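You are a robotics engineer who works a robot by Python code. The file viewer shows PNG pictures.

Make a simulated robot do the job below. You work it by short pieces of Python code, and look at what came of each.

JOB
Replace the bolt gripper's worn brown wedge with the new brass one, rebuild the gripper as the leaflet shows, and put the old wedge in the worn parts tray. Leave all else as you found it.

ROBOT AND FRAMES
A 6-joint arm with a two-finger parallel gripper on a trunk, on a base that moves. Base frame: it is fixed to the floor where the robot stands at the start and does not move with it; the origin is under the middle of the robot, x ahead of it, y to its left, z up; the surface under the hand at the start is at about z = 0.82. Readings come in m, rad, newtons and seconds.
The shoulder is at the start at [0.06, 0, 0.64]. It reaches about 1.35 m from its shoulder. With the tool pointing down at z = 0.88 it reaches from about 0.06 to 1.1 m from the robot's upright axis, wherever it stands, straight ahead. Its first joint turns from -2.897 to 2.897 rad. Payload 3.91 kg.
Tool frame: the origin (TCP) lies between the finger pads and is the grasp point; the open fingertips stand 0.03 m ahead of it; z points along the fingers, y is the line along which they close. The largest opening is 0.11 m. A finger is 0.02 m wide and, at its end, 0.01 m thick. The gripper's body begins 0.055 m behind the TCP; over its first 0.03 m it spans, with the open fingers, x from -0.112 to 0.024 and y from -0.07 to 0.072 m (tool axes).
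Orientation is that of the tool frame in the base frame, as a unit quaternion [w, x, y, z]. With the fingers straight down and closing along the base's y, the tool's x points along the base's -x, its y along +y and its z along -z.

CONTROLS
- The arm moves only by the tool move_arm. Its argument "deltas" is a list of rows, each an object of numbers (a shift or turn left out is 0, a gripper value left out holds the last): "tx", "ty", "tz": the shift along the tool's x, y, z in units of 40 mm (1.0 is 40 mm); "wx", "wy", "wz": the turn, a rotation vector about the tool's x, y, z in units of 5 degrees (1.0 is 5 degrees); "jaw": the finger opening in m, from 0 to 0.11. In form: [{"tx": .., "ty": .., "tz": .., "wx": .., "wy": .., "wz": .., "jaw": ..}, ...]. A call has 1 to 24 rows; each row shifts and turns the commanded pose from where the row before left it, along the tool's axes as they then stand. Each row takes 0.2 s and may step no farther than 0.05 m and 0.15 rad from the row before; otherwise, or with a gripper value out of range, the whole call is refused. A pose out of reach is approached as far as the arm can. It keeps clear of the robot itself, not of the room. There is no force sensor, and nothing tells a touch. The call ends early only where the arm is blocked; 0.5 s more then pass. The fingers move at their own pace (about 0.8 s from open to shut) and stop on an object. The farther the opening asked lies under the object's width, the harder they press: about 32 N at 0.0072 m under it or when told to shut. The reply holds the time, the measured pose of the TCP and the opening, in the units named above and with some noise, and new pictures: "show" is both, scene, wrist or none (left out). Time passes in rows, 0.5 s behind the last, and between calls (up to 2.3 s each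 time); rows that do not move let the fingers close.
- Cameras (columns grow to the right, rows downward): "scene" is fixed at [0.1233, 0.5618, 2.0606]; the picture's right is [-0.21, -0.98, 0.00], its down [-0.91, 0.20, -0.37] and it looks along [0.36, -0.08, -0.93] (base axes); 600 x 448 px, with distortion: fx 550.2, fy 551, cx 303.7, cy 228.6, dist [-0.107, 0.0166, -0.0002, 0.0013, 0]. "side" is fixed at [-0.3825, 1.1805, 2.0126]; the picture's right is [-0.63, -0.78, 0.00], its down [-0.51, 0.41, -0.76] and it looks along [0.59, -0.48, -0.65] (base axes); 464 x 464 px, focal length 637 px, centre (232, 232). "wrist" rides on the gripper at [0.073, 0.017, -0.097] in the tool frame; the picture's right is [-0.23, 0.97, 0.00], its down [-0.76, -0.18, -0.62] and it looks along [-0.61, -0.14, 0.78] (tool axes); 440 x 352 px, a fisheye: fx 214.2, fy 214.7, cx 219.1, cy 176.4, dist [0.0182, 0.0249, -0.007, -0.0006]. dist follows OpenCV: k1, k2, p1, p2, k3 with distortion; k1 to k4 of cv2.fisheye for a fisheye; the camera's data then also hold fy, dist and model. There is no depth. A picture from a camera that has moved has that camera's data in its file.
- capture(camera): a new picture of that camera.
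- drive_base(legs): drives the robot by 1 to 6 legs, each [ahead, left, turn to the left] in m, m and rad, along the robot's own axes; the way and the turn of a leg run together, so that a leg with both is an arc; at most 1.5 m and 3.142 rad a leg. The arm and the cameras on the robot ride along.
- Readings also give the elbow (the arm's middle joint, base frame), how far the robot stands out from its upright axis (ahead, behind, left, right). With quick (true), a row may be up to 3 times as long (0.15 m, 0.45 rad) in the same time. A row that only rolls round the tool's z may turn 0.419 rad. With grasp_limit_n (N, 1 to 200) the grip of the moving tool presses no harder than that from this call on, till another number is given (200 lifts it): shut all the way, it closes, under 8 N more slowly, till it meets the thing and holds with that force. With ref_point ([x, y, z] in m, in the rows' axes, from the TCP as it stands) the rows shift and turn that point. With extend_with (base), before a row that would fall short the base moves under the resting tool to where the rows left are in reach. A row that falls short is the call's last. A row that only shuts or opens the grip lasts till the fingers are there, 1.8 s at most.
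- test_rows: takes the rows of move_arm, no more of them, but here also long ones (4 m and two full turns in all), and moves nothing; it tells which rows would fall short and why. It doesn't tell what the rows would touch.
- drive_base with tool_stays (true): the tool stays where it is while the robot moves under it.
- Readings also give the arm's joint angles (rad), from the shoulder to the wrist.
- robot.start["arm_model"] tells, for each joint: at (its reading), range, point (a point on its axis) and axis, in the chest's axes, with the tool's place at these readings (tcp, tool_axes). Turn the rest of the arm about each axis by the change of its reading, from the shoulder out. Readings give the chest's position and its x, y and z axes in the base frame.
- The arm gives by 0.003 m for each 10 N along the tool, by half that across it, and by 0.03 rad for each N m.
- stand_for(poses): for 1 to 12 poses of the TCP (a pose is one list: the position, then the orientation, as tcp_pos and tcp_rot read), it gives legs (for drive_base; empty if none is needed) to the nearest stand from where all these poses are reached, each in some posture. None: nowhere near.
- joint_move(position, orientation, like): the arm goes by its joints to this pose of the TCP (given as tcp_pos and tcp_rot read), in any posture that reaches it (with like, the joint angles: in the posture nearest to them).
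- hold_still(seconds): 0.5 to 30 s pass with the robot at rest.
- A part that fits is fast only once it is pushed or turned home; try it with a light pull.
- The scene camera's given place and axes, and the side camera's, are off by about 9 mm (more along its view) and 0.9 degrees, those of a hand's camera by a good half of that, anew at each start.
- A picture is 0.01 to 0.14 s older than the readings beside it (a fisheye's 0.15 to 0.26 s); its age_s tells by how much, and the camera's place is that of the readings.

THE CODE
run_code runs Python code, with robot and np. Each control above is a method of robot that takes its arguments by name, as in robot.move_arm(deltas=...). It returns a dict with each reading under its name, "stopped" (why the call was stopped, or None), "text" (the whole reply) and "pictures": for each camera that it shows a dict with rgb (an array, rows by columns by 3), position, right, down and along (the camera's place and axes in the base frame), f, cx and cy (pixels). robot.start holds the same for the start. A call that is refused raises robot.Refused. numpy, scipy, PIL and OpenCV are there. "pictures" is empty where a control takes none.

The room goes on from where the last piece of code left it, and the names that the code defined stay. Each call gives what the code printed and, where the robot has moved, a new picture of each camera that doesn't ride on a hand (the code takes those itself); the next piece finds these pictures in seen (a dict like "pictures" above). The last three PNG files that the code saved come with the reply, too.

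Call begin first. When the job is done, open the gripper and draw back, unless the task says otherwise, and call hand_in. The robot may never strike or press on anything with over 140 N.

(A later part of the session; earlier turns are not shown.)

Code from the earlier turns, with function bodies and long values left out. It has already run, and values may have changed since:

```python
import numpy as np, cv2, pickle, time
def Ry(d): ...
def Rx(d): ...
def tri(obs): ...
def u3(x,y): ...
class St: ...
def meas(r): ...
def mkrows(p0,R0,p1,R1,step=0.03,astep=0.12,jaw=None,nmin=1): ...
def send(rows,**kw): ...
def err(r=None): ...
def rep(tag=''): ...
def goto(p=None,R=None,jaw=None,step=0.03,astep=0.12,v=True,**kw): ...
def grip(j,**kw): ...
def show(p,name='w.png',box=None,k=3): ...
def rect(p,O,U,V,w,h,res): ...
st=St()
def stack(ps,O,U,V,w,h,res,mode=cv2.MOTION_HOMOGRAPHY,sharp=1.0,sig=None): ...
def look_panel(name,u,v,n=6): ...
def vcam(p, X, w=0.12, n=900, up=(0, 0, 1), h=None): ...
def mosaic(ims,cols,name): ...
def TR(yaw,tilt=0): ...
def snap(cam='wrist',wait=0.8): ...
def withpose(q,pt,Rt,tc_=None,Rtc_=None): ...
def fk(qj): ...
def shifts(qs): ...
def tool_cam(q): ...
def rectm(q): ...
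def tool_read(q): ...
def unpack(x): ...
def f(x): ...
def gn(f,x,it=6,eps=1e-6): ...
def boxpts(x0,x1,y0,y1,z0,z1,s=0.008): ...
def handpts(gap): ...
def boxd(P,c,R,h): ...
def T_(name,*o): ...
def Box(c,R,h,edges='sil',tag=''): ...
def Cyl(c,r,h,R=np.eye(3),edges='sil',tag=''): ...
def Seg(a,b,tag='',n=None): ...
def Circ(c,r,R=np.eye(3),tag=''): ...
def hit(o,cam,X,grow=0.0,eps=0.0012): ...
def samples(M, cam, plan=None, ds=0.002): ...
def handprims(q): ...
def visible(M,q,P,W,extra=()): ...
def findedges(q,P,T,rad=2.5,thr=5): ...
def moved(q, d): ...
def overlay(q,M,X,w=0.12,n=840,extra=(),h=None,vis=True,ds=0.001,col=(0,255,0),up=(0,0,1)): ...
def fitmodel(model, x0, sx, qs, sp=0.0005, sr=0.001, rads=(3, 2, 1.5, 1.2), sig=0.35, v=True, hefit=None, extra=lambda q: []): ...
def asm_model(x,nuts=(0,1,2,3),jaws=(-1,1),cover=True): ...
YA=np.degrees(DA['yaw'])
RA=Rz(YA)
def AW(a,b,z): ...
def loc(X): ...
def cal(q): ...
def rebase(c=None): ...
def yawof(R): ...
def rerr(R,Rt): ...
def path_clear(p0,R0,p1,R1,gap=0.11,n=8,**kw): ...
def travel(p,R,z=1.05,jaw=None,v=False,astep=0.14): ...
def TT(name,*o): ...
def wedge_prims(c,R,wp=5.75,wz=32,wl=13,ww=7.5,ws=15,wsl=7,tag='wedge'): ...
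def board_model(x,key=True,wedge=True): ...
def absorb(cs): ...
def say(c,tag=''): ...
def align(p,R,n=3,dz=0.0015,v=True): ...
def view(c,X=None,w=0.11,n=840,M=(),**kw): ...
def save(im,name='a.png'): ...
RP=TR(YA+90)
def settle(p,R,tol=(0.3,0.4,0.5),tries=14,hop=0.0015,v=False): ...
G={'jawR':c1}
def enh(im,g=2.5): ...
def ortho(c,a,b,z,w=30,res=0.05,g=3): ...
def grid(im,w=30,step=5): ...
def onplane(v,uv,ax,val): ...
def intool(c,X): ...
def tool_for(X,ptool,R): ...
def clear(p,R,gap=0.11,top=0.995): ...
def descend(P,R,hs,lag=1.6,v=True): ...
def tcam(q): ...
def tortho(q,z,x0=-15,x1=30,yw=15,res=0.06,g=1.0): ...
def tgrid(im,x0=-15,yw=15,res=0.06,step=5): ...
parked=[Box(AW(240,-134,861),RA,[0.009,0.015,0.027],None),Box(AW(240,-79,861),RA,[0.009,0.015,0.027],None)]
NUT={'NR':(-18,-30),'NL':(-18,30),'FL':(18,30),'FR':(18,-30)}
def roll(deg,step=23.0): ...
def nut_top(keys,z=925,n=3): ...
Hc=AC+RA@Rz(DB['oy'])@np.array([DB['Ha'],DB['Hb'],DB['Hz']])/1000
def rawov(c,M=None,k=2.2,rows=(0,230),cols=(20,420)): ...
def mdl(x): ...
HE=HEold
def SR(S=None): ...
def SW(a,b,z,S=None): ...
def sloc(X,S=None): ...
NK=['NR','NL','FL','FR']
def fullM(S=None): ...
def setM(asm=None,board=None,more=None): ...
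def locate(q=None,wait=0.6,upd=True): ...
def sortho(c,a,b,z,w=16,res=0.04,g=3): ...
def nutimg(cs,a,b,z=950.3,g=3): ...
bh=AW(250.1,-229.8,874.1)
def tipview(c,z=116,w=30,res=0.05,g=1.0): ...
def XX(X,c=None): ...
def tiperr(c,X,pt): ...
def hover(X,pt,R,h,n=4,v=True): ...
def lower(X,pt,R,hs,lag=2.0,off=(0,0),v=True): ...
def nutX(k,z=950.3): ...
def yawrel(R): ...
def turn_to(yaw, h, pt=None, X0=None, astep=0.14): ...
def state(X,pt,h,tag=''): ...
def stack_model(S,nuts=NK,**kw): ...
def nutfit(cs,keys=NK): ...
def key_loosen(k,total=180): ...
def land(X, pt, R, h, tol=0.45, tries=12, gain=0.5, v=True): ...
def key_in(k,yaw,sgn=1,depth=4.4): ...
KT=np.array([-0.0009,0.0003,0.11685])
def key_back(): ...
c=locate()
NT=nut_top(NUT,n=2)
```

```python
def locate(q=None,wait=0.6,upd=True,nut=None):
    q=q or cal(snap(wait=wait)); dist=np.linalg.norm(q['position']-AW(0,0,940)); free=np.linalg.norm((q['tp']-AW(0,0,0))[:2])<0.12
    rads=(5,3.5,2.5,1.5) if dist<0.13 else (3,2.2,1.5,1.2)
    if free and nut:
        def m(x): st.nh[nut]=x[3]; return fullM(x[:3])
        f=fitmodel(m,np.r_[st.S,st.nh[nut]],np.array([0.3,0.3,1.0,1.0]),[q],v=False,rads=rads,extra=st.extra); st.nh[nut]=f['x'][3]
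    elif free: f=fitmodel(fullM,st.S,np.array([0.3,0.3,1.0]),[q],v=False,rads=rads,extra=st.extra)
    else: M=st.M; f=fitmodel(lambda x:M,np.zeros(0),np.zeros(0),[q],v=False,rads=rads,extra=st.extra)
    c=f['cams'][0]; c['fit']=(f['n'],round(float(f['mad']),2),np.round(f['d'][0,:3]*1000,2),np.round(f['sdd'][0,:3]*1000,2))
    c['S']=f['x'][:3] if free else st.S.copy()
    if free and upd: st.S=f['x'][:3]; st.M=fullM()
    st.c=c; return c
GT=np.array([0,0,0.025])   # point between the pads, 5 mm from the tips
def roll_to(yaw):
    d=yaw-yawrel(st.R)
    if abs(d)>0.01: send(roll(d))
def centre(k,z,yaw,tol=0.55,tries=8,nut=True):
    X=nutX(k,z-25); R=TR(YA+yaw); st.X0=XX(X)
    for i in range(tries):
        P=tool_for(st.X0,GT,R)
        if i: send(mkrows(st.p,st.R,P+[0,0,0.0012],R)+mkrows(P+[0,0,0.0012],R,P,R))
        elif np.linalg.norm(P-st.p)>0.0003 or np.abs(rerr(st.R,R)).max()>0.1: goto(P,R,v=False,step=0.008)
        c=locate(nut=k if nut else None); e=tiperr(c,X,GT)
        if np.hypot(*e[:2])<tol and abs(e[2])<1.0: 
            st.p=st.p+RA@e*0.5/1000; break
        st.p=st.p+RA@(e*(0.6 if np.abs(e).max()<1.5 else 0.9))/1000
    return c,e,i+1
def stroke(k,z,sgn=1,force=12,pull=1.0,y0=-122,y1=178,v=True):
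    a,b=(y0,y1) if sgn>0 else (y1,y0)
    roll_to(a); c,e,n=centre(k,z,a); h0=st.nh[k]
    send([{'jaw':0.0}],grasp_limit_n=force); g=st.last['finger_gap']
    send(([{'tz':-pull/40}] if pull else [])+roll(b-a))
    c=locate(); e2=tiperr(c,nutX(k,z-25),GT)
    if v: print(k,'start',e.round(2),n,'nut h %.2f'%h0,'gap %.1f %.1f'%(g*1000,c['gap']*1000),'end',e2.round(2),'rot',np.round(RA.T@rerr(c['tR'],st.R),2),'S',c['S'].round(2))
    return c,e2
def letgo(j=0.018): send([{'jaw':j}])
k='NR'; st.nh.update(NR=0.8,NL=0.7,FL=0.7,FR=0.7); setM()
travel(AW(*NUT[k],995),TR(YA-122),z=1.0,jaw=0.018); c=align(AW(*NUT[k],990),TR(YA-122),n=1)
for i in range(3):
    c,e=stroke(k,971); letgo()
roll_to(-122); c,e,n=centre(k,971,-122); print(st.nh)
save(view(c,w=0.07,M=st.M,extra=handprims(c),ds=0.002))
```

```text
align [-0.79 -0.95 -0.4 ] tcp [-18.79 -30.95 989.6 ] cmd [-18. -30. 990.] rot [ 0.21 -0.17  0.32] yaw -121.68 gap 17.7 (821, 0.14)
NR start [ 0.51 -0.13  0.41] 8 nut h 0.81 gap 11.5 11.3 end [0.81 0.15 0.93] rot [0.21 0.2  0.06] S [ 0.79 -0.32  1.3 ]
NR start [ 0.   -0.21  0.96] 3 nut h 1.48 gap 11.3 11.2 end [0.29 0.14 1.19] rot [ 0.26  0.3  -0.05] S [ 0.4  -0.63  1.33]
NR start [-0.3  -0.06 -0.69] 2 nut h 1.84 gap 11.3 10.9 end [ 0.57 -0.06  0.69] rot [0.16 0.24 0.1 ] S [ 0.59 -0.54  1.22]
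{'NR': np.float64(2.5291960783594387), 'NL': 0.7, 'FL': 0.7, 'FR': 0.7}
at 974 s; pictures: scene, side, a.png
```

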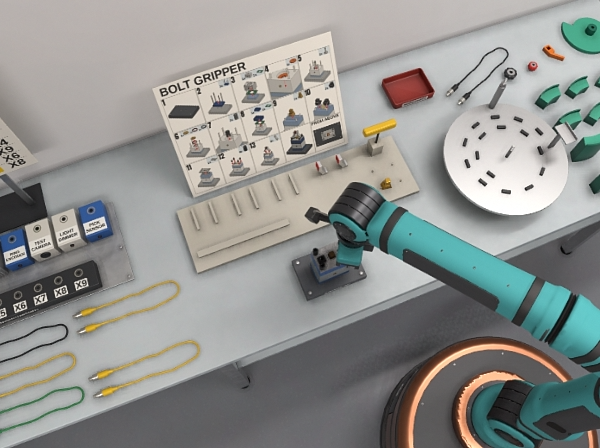

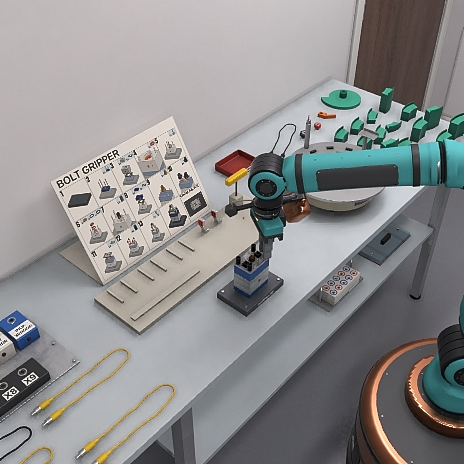

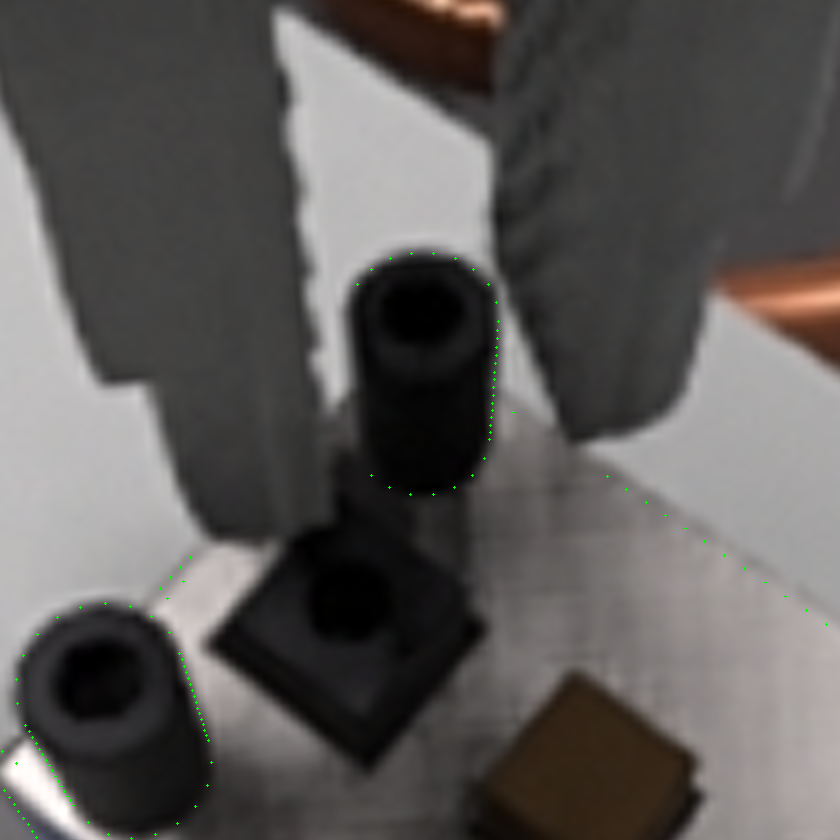

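```python
def is_free(k,z,e0):
    X=nutX(k,z-25); p0=st.p.copy()
    goto(p0+[0,0,0.002],v=False); c=locate(); d1=tiperr(c,X,GT)[2]-e0[2]; d2=None
    if d1>0.9:
        goto(p0+[0,0,0.0038],v=False); c=locate(); d2=tiperr(c,X,GT)[2]-e0[2]
        if d2>2.4: print('   free',round(d1,2),round(d2,2)); return True
    print('   held',round(d1,2),d2)
    goto(p0-[0,0,0.0005],v=False); return False
def spin_off(k,maxn=10,test_from=0):
    for i in range(maxn):
        c,e=stroke(k,971)
        if st.nh[k]>=test_from and is_free(k,971,e): return True
        letgo()
    return False
print(spin_off('NR',8)); c=st.c
save(view(c,w=0.07))
```

```text
NR start [-0.03 -0.23 -0.11] 1 nut h 2.71 gap 11.7 11.6 end [ 0.46 -0.3   0.9 ] rot [0.22 0.29 0.13] S [ 0.37 -0.53  1.29]
   free 2.44 3.47
True
at 982 s; pictures: scene, side, a.png
```

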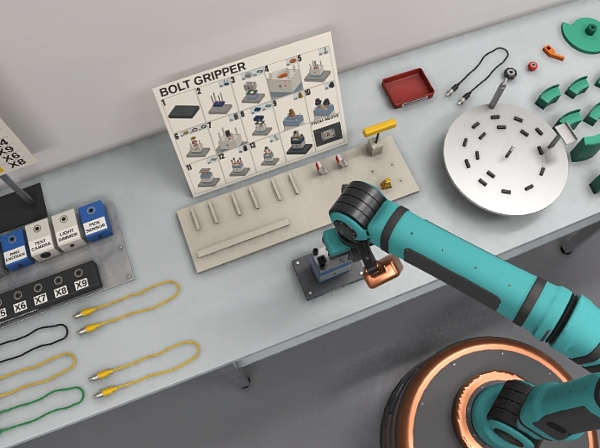

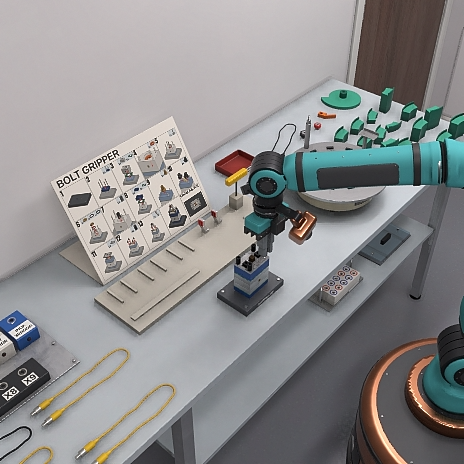

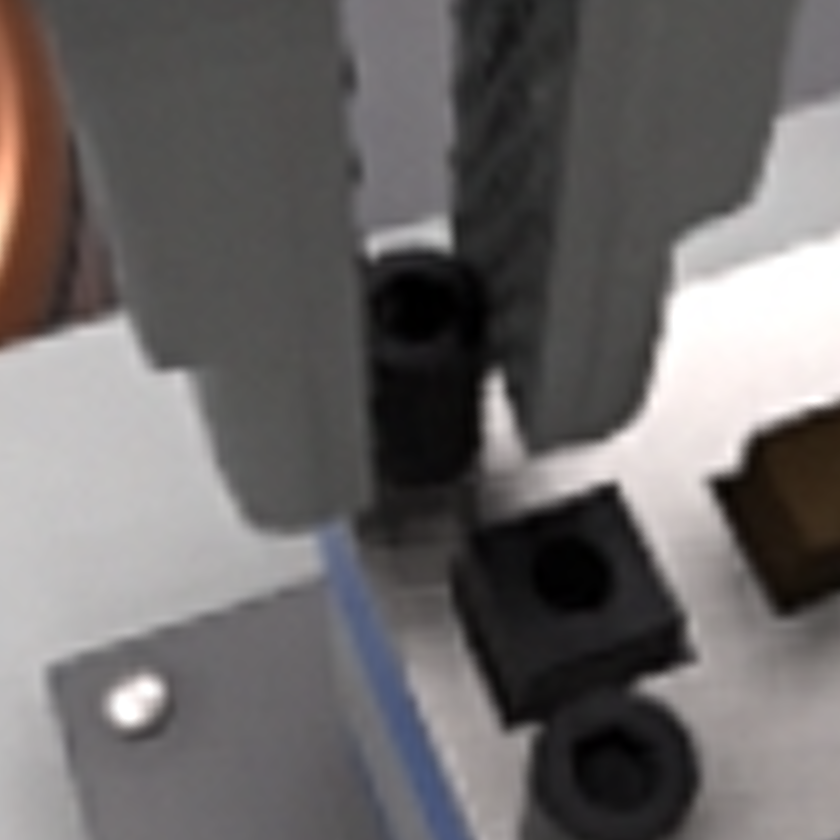

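```python
SPOT={'NR':(175,-130),'FL':(175,-90),'NL':(175,-50),'FR':(175,-10)}
st.on=list(NK); st.stand={}
def remodel():
    more=parked+[Box(Hc,RA,[0.012,0.045,0.012],None),Cyl(bh,0.004,0.06,edges=None)]
    more+=[Cyl(AW(*v,834.6),0.00572,0.019,edges=None) for v in st.stand.values()]+list(getattr(st,'loose',{}).values())
    a=dict(st.asm); a.update(nuts=st.on,studs=[k for k in NK if k not in st.on]); setM(asm=a,more=more)
def nutinhand(c,z0=37.):
    t=tcam(c); t['gap']=c['gap']
    def m(x): return [Cyl(np.array([x[0],x[1],x[2]])/1000,0.00572,0.019,R=Rx(180)@Ry(x[3]),edges='all')]
    HEs=HE
    f=fitmodel(m,np.array([0,0,z0,0.]),np.array([1,0.2,1.,2]),[t],sp=1e-9,sr=1e-9,v=False,rads=(2.5,1.5,1.2))
    return f['x'],f['sx'],f['n'],m(f['x']),t
def park_nut(k,z0):
    goto(st.p+[0,0,0.025],v=False,step=0.004); st.on.remove(k); remodel()
    st.extra=lambda c:[Cyl(c['tp']+c['tR']@[0,0,0.040],0.0065,0.025,edges=None)]
    c=locate(); ims=[view(c,SW(*NUT[k],940),w=0.06,n=600)]
    pt=np.array([0,0,z0/1000]); X=AW(*SPOT[k],834.6)
    travel(tool_for(X,pt,RP)+[0,0,0.012],RP,z=1.01)
    c=hover(X,pt,RP,5,2); x,s,n,m,t=nutinhand(c,z0); print('in hand',x.round(2),s.round(2),n)
    ims.append(view(c,w=0.06,n=600))
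    c,ok=lower(X,pt,RP,[2,0.5,-0.7,-1.7,-2.7],lag=1.1)
    if ok: raise RuntimeError('no contact')
    st.stand[k]=loc(c['tp']+c['tR']@[x[0]/1000,0,z0/1000])[:2]; G['nut'+k]=c
    letgo(0.020); st.extra=lambda c:[]; remodel()
    goto(st.p+[0,0,0.03],v=False,step=0.01); c=locate(); ims.append(view(c,X+[0,0,0.01],w=0.06,n=600)); mosaic(ims,3,'a.png'); print(st.stand)
park_nut('NR',37.0)
```

```text
hover mean [-1.08  0.49  0.35] sd [0.17 0.22 0.47] rot [-0.08  0.36 -0.21] 262 [0.07 0.07 0.09] S [ 0.64 -0.32  1.31]
in hand [-0.39  0.25 38.1  -0.14] [0.37 0.15 0.69 1.24] 25
h 2 tip [ 0.46 -0.03  1.96] lag -0.0 rot [-0.18  0.31 -0.2 ] gap 11.6 S [ 0.64 -0.32  1.31]
h 0.5 tip [0.02 0.11 1.48] lag 1.0 rot [-0.11  0.36 -0.2 ] gap 11.6 S [ 0.64 -0.32  1.31]
h -0.7 tip [-0.03  0.12  1.45] lag 2.2 rot [-0.11  0.29 -0.2 ] gap 11.6 S [ 0.64 -0.32  1.31]
{'NR': array([ 174.98, -129.49])}
at 999 s; pictures: scene, side, a.png
```

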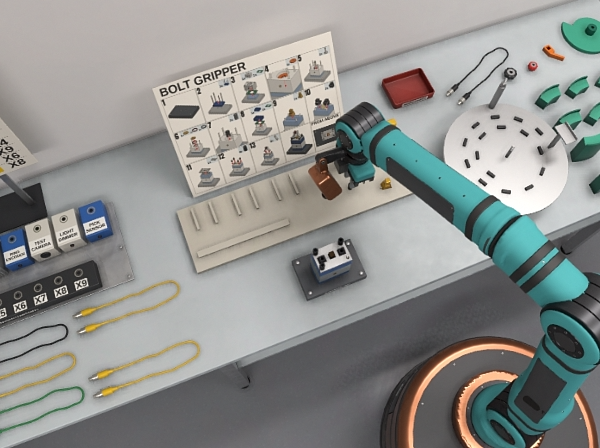

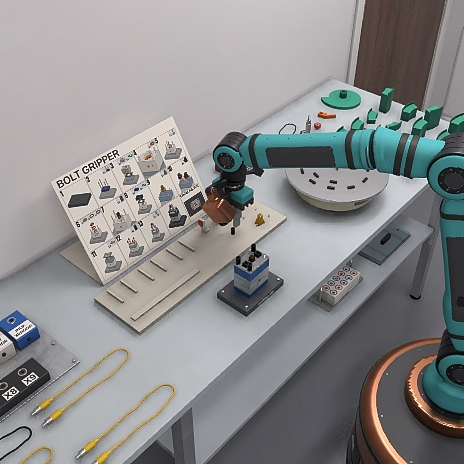

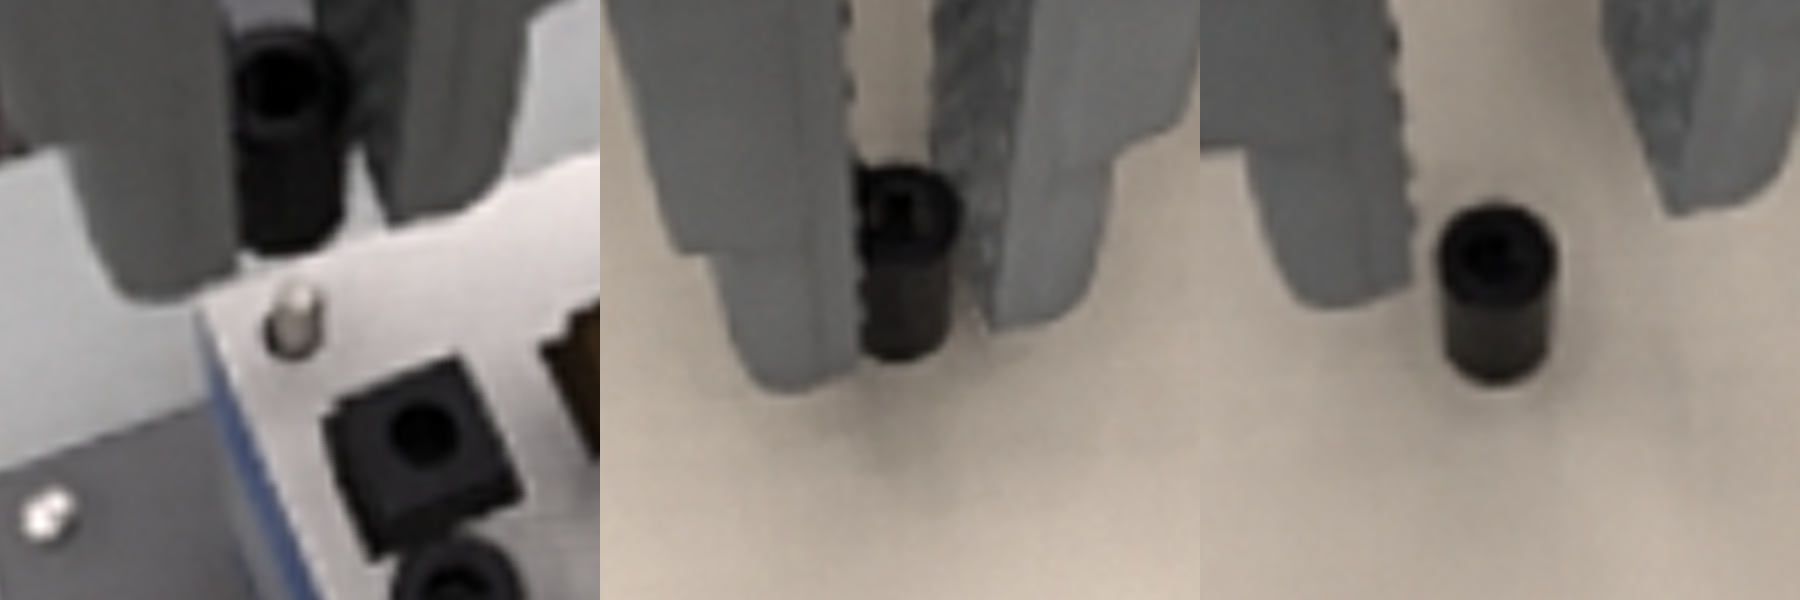

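```python
def take_nut(k):
    travel(AW(*NUT[k],995),TR(YA-122),z=1.0,jaw=0.018); c=align(AW(*NUT[k],990),TR(YA-122),n=1)
    if not spin_off(k,8): raise RuntimeError('still on')
    park_nut(k,38.0)
take_nut('FL')
```

```text
align [-0.51  0.19 -1.05] tcp [ 17.49  30.19 988.95] cmd [ 18.  30. 990.] rot [-0.31  0.02 -0.35] yaw -122.35 gap 17.6 (559, 0.13)
FL start [0.13 0.31 0.64] 3 nut h 0.64 gap 11.4 11.3 end [0.18 0.44 1.16] rot [0.23 0.14 0.14] S [ 0.89 -0.58  0.77]
   held -0.05 None
FL start [ 0.28  0.05 -0.56] 2 nut h 0.85 gap 11.4 11.4 end [ 0.17  0.42 -0.37] rot [0.31 0.3  0.6 ] S [ 1.35 -0.69  0.15]
   held 0.17 None
FL start [ 0.36  0.18 -0.14] 1 nut h 1.85 gap 11.6 11.4 end [ 0.88  0.46 -0.08] rot [0.26 0.5  0.4 ] S [ 1.29 -0.86 -0.  ]
   held 0.38 None
FL start [0.48 0.08 0.5 ] 6 nut h 2.05 gap 11.5 11.2 end [0.87 0.36 0.89] rot [0.29 0.41 0.52] S [ 0.84 -0.8   0.36]
   held -0.2 None
FL start [ 0.67 -0.57 -0.38] 8 nut h 2.86 gap 11.6 11.5 end [0.69 0.17 0.13] rot [0.42 0.47 0.49] S [ 1.02 -0.8  -0.29]
   free 2.32 3.98
hover mean [ 0.99 -0.41  0.29] sd [0.23 0.01 0.32] rot [-0.03  0.05  0.31] 137 [0.1  0.22 0.11] S [ 1.19 -0.76 -0.38]
in hand [-0.76  0.05 37.81  0.12] [0.37 0.15 0.68 1.22] 25
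h 2 tip [-0.62  0.67  2.23] lag 0.2 rot [-0.09 -0.    0.3 ] gap 11.5 S [ 1.19 -0.76 -0.38]
h 0.5 tip [-0.88  0.46  0.81] lag 0.3 rot [ 0.01 -0.01  0.28] gap 11.5 S [ 1.19 -0.76 -0.38]
h -0.7 tip [-1.15  0.77 -0.74] lag -0.0 rot [0.03 0.02 0.29] gap 11.5 S [ 1.19 -0.76 -0.38]
h -1.7 tip [-1.4   0.9  -1.01] lag 0.7 rot [0.02 0.01 0.29] gap 11.5 S [ 1.19 -0.76 -0.38]
h -2.7 tip [-1.18  0.77 -1.02] lag 1.7 rot [0.03 0.06 0.29] gap 11.5 S [ 1.19 -0.76 -0.38]
{'NR': array([ 174.98, -129.49]), 'FL': array([173.82, -88.47])}
at 1102 s; pictures: scene, side, a.png
```

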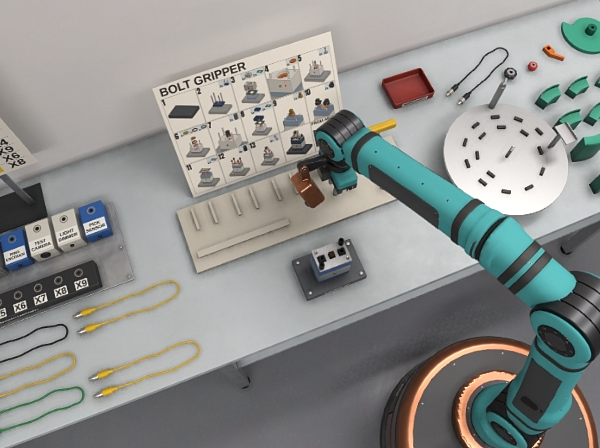

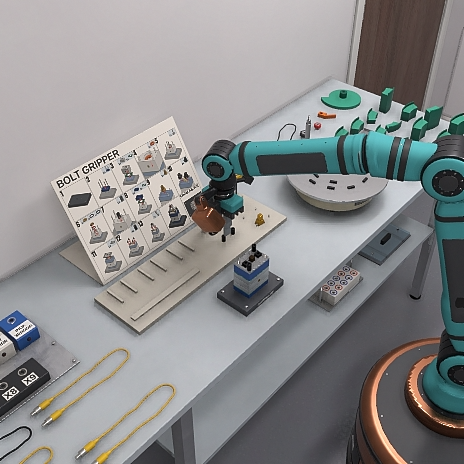

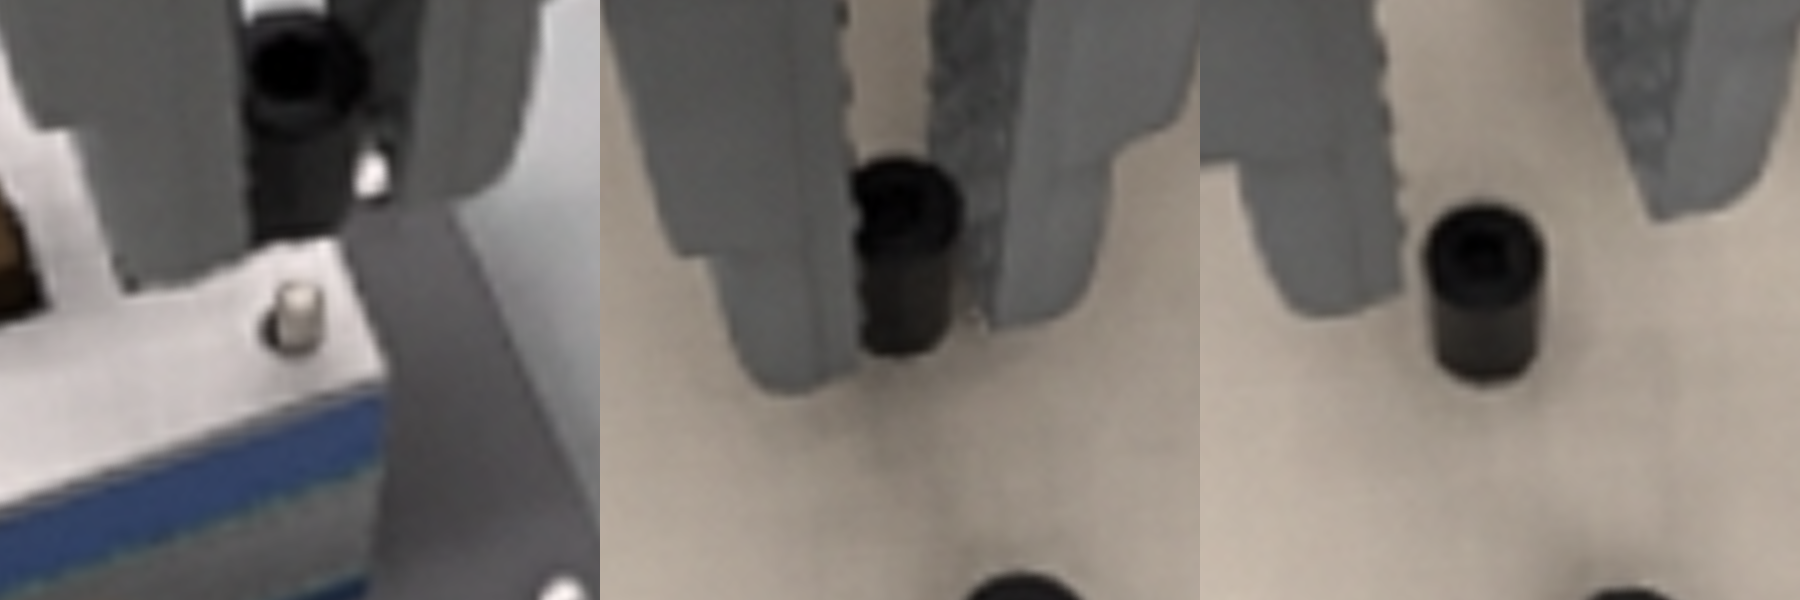

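```python
take_nut('NL')
```

```text
align [ 0.9  -1.02  0.04] tcp [-17.1   28.98 990.04] cmd [-18.  30. 990.] rot [ 0.34 -0.05 -0.02] yaw -122.02 gap 17.8 (708, 0.16)
NL start [-0.04 -0.48 -0.93] 4 nut h -1.26 gap 11.5 11.6 end [0.27 1.18 0.97] rot [0.1  0.18 0.09] S [-0.06 -1.17  1.32]
NL start [-0.19  0.08  0.54] 3 nut h -0.81 gap 11.1 11.1 end [-0.61  0.47  1.41] rot [0.18 0.07 0.05] S [-0.19 -1.68  1.1 ]
NL start [ 0.32 -0.22 -0.25] 2 nut h -0.25 gap 11.4 11.3 end [0.07 0.86 1.13] rot [0.17 0.01 0.02] S [-0.66 -2.16  2.13]
NL start [-0.2   0.33 -0.04] 6 nut h 0.61 gap 11.2 11.1 end [0.2  0.87 1.32] rot [ 0.04 -0.13 -0.01] S [-0.64 -1.45  2.02]
   held 0.38 None
NL start [0.66 0.1  0.25] 8 nut h 0.98 gap 11.2 11.3 end [1.48 0.77 1.65] rot [ 0.03 -0.08  0.15] S [-0.71 -1.55  2.58]
   free 1.68 2.94
hover mean [-0.77  0.3  -0.81] sd [0.5  0.34 0.18] rot [ 0.08 -0.2  -0.25] 206 [0.08 0.12 0.1 ] S [-0.19 -1.36  1.41]
in hand [-0.52  0.1  38.32  1.46] [0.36 0.15 0.69 1.26] 25
h 2 tip [-0.4  -1.34  1.75] lag -0.3 rot [ 0.08 -0.21 -0.3 ] gap 11.3 S [-0.19 -1.36  1.41]
h 0.5 tip [-0.73 -1.07  0.33] lag -0.2 rot [ 0.08 -0.21 -0.26] gap 11.3 S [-0.19 -1.36  1.41]
h -0.7 tip [-0.79 -1.07  0.31] lag 1.0 rot [ 0.04 -0.29 -0.26] gap 11.3 S [-0.19 -1.36  1.41]
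h -1.7 tip [-0.85 -1.    0.26] lag 2.0 rot [ 0.03 -0.28 -0.26] gap 11.3 S [-0.19 -1.36  1.41]
{'NR': array([ 174.98, -129.49]), 'FL': array([173.82, -88.47]), 'NL': array([174.15, -50.48])}
at 1207 s; pictures: scene, side, a.png
```

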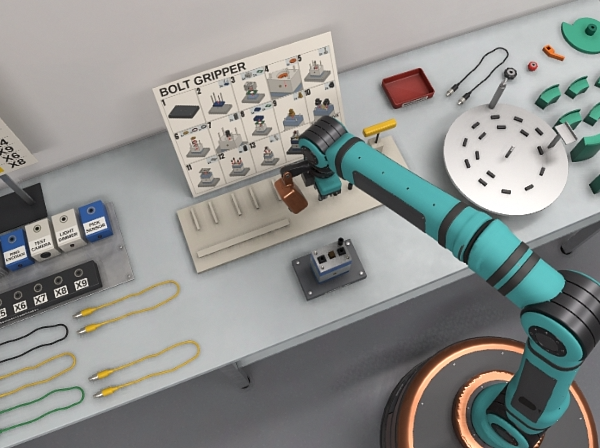

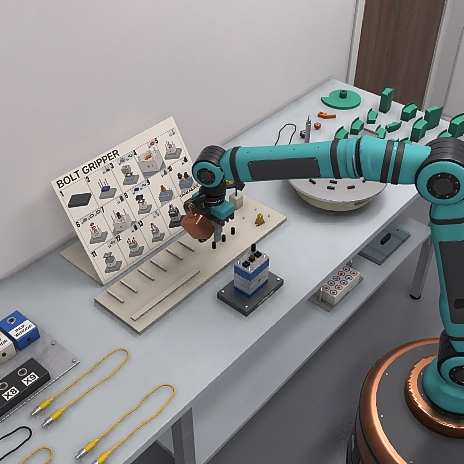

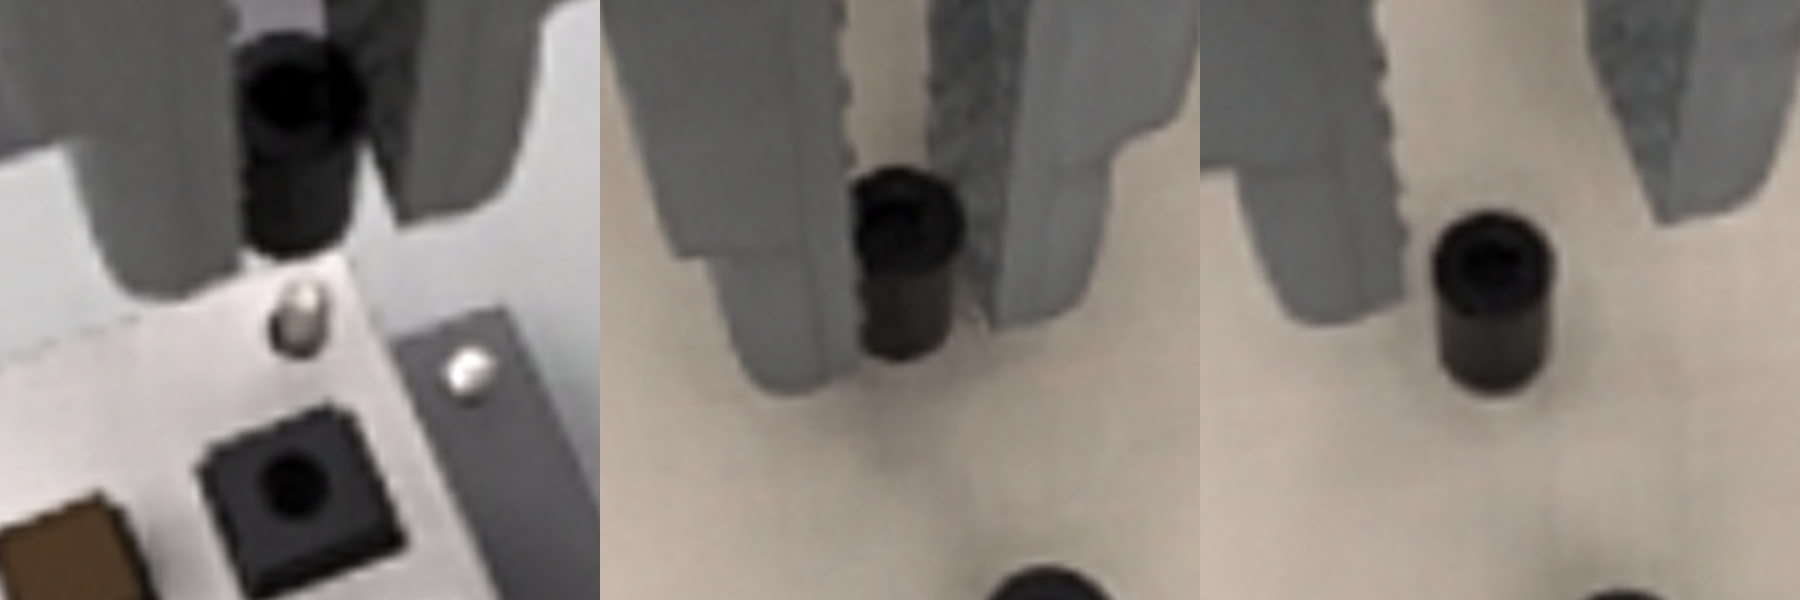

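```python
assert 'NL' not in st.on and st.last['finger_gap']>0.015
take_nut('FR')
```

```text
align [-0.04  0.22 -0.91] tcp [ 17.96 -29.78 989.09] cmd [ 18. -30. 990.] rot [-0.19  0.24 -0.19] yaw -122.19 gap 18.2 (648, 0.11)
FR start [ 0.89  0.69 -0.16] 8 nut h -0.33 gap 11.3 11.3 end [0.78 0.15 1.27] rot [0.4  0.13 0.49] S [ 0.47 -0.85  1.07]
FR start [-0.14 -0.13  0.94] 1 nut h -0.10 gap 11.6 11.4 end [2.16 0.22 1.07] rot [0.49 0.06 0.55] S [ 0.28 -0.64  0.73]
FR start [-0.02 -0.33 -0.06] 2 nut h 0.82 gap 11.5 11.6 end [1.01 0.54 0.37] rot [0.08 0.14 0.52] S [-0.07 -0.73  0.09]
   held 0.12 None
FR start [-0.05 -0.45  0.29] 5 nut h 1.43 gap 11.1 11.1 end [0.16 0.44 0.44] rot [0.55 0.15 0.33] S [ 0.04 -0.71 -0.12]
   held -0.19 None
FR start [-0.44 -0.26 -0.41] 5 nut h 2.12 gap 11.2 11.1 end [0.11 0.26 0.47] rot [ 0.48 -0.03  0.3 ] S [ 0.25 -0.7  -0.56]
   free 1.48 3.06
hover mean [-0.36  0.81  0.13] sd [0.32 0.52 0.07] rot [-0.02 -0.09  0.  ] 336 [0.08 0.07 0.08] S [ 0.62 -0.83 -0.46]
in hand [-0.51  0.12 38.3   0.19] [0.36 0.15 0.68 1.28] 25
h 2 tip [-0.26  0.17  2.8 ] lag 0.8 rot [ 0.06 -0.05  0.  ] gap 11.1 S [ 0.62 -0.83 -0.46]
h 0.5 tip [ 0.21 -0.12 -0.35] lag -0.9 rot [0.   0.   0.02] gap 11.1 S [ 0.62 -0.83 -0.46]
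h -0.7 tip [-0.5  -0.9  -1.04] lag -0.3 rot [-0.02 -0.04  0.02] gap 11.1 S [ 0.62 -0.83 -0.46]
h -1.7 tip [-0.44  0.1  -1.18] lag 0.5 rot [-0.01 -0.03 -0.03] gap 11.1 S [ 0.62 -0.83 -0.46]
h -2.7 tip [-0.12  0.03 -1.2 ] lag 1.5 rot [ 0.03  0.01 -0.03] gap 11.1 S [ 0.62 -0.83 -0.46]
{'NR': array([ 174.98, -129.49]), 'FL': array([173.82, -88.47]), 'NL': array([174.15, -50.48]), 'FR': array([174.88,  -9.45])}
at 1309 s; pictures: scene, side, a.png
```

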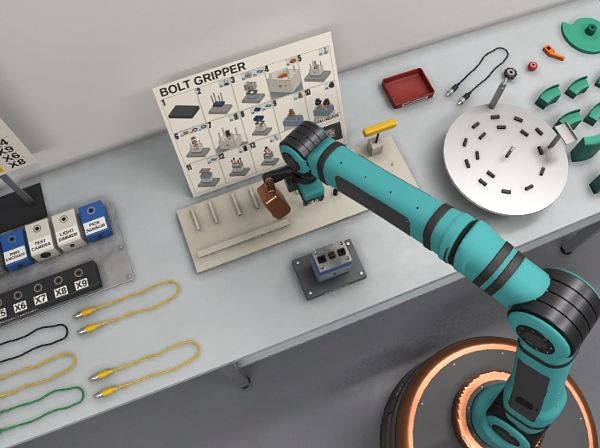

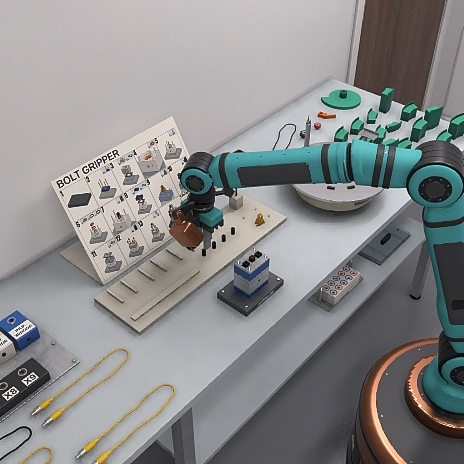

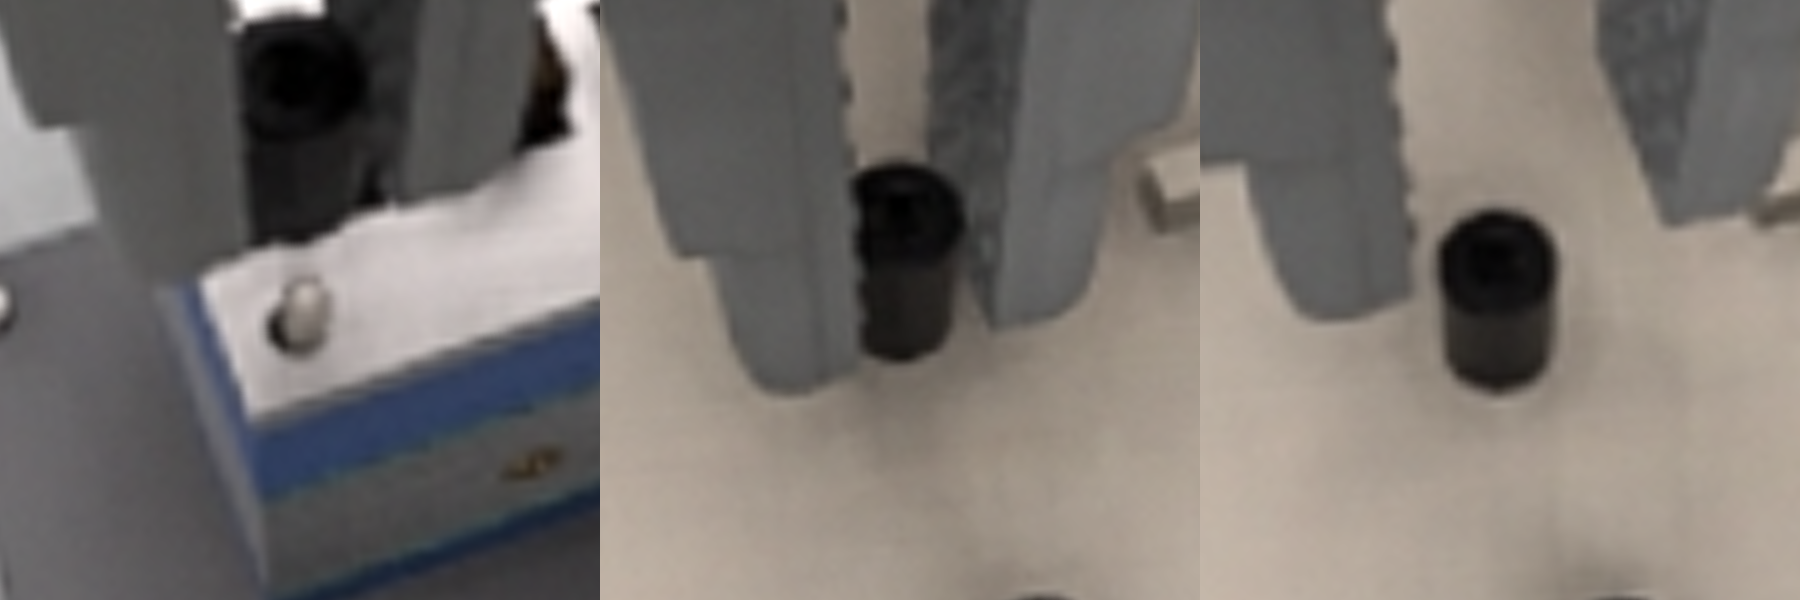

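```python
def close_views(side=True,z=935):
    out=[]
    for yaw,pts in ((90,[(3,20,z),(18,55,z+10),(3,75,z)]),(-90,[(-3,-20,z),(-18,-55,z+10),(-3,-75,z)])):
        R=TR(YA+yaw)
        for j,p_ in enumerate(pts):
            if j==0: travel(AW(*p_)+[0,0,0.06],R,z=1.0,jaw=0.11); send([{'jaw':0.11}]); c=locate(); absorb([c])
            goto(AW(*p_),R,v=False,step=0.02); out.append(locate())
        goto(st.p+[0,0,0.07],v=False)
    if side:
        for yaw,tilt,p_ in ((0,30,(-40,0,985)),(90,30,(0,-45,985))):
            R=TR(YA+yaw,tilt); travel(AW(*p_),R,z=1.02); out.append(locate())
        goto(st.p+[0,0,0.04],v=False); goto(AW(0,0,1030),RP,v=False)
    return out
print(clear(AW(18,55,945),RP),clear(AW(-40,0,985),TR(YA,30)),clear(AW(0,-45,985),TR(YA+90,30)))
send([{'jaw':0.03}],grasp_limit_n=200)
CVW=close_views()
print([c_['S'].round(2) for c_ in CVW])
mosaic([view(c_,AW(0,0,932),w=0.095,n=800) for c_ in (CVW[1],CVW[4],CVW[6],CVW[7])],2,'a.png')
def aortho(c,z,w=90,h=64,res=0.1,g=1.3): return enh(rect(c,AW(h/2,w/2,z),-RA[:,1],-RA[:,0],w/1000,h/1000,res/1000),g)
mosaic([aortho(c_,931.3) for c_ in CVW[:6]],2,'b.png')
```

```text
{'table': 0.08, 'asm': 0.013, 'leaf': 0.225, 'key': 0.266, 'turn': 0.283} {'table': 0.119, 'asm': 0.018, 'leaf': 0.335, 'key': 0.285, 'turn': 0.232} {'table': 0.119, 'asm': 0.029, 'leaf': 0.259, 'key': 0.202, 'turn': 0.162}
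[array([-0.15, -0.73, -0.39]), array([-0.43, -0.83,  0.36]), array([-0.43, -0.89,  0.48]), array([-0.38, -1.  , -0.82]), array([-0.27, -1.16, -0.67]), array([-0.04, -1.2 , -0.03]), array([ 0.07, -0.95, -0.55]), array([-0.18, -0.49, -0.55])]
at 1343 s; pictures: scene, side, a.png, b.png
```

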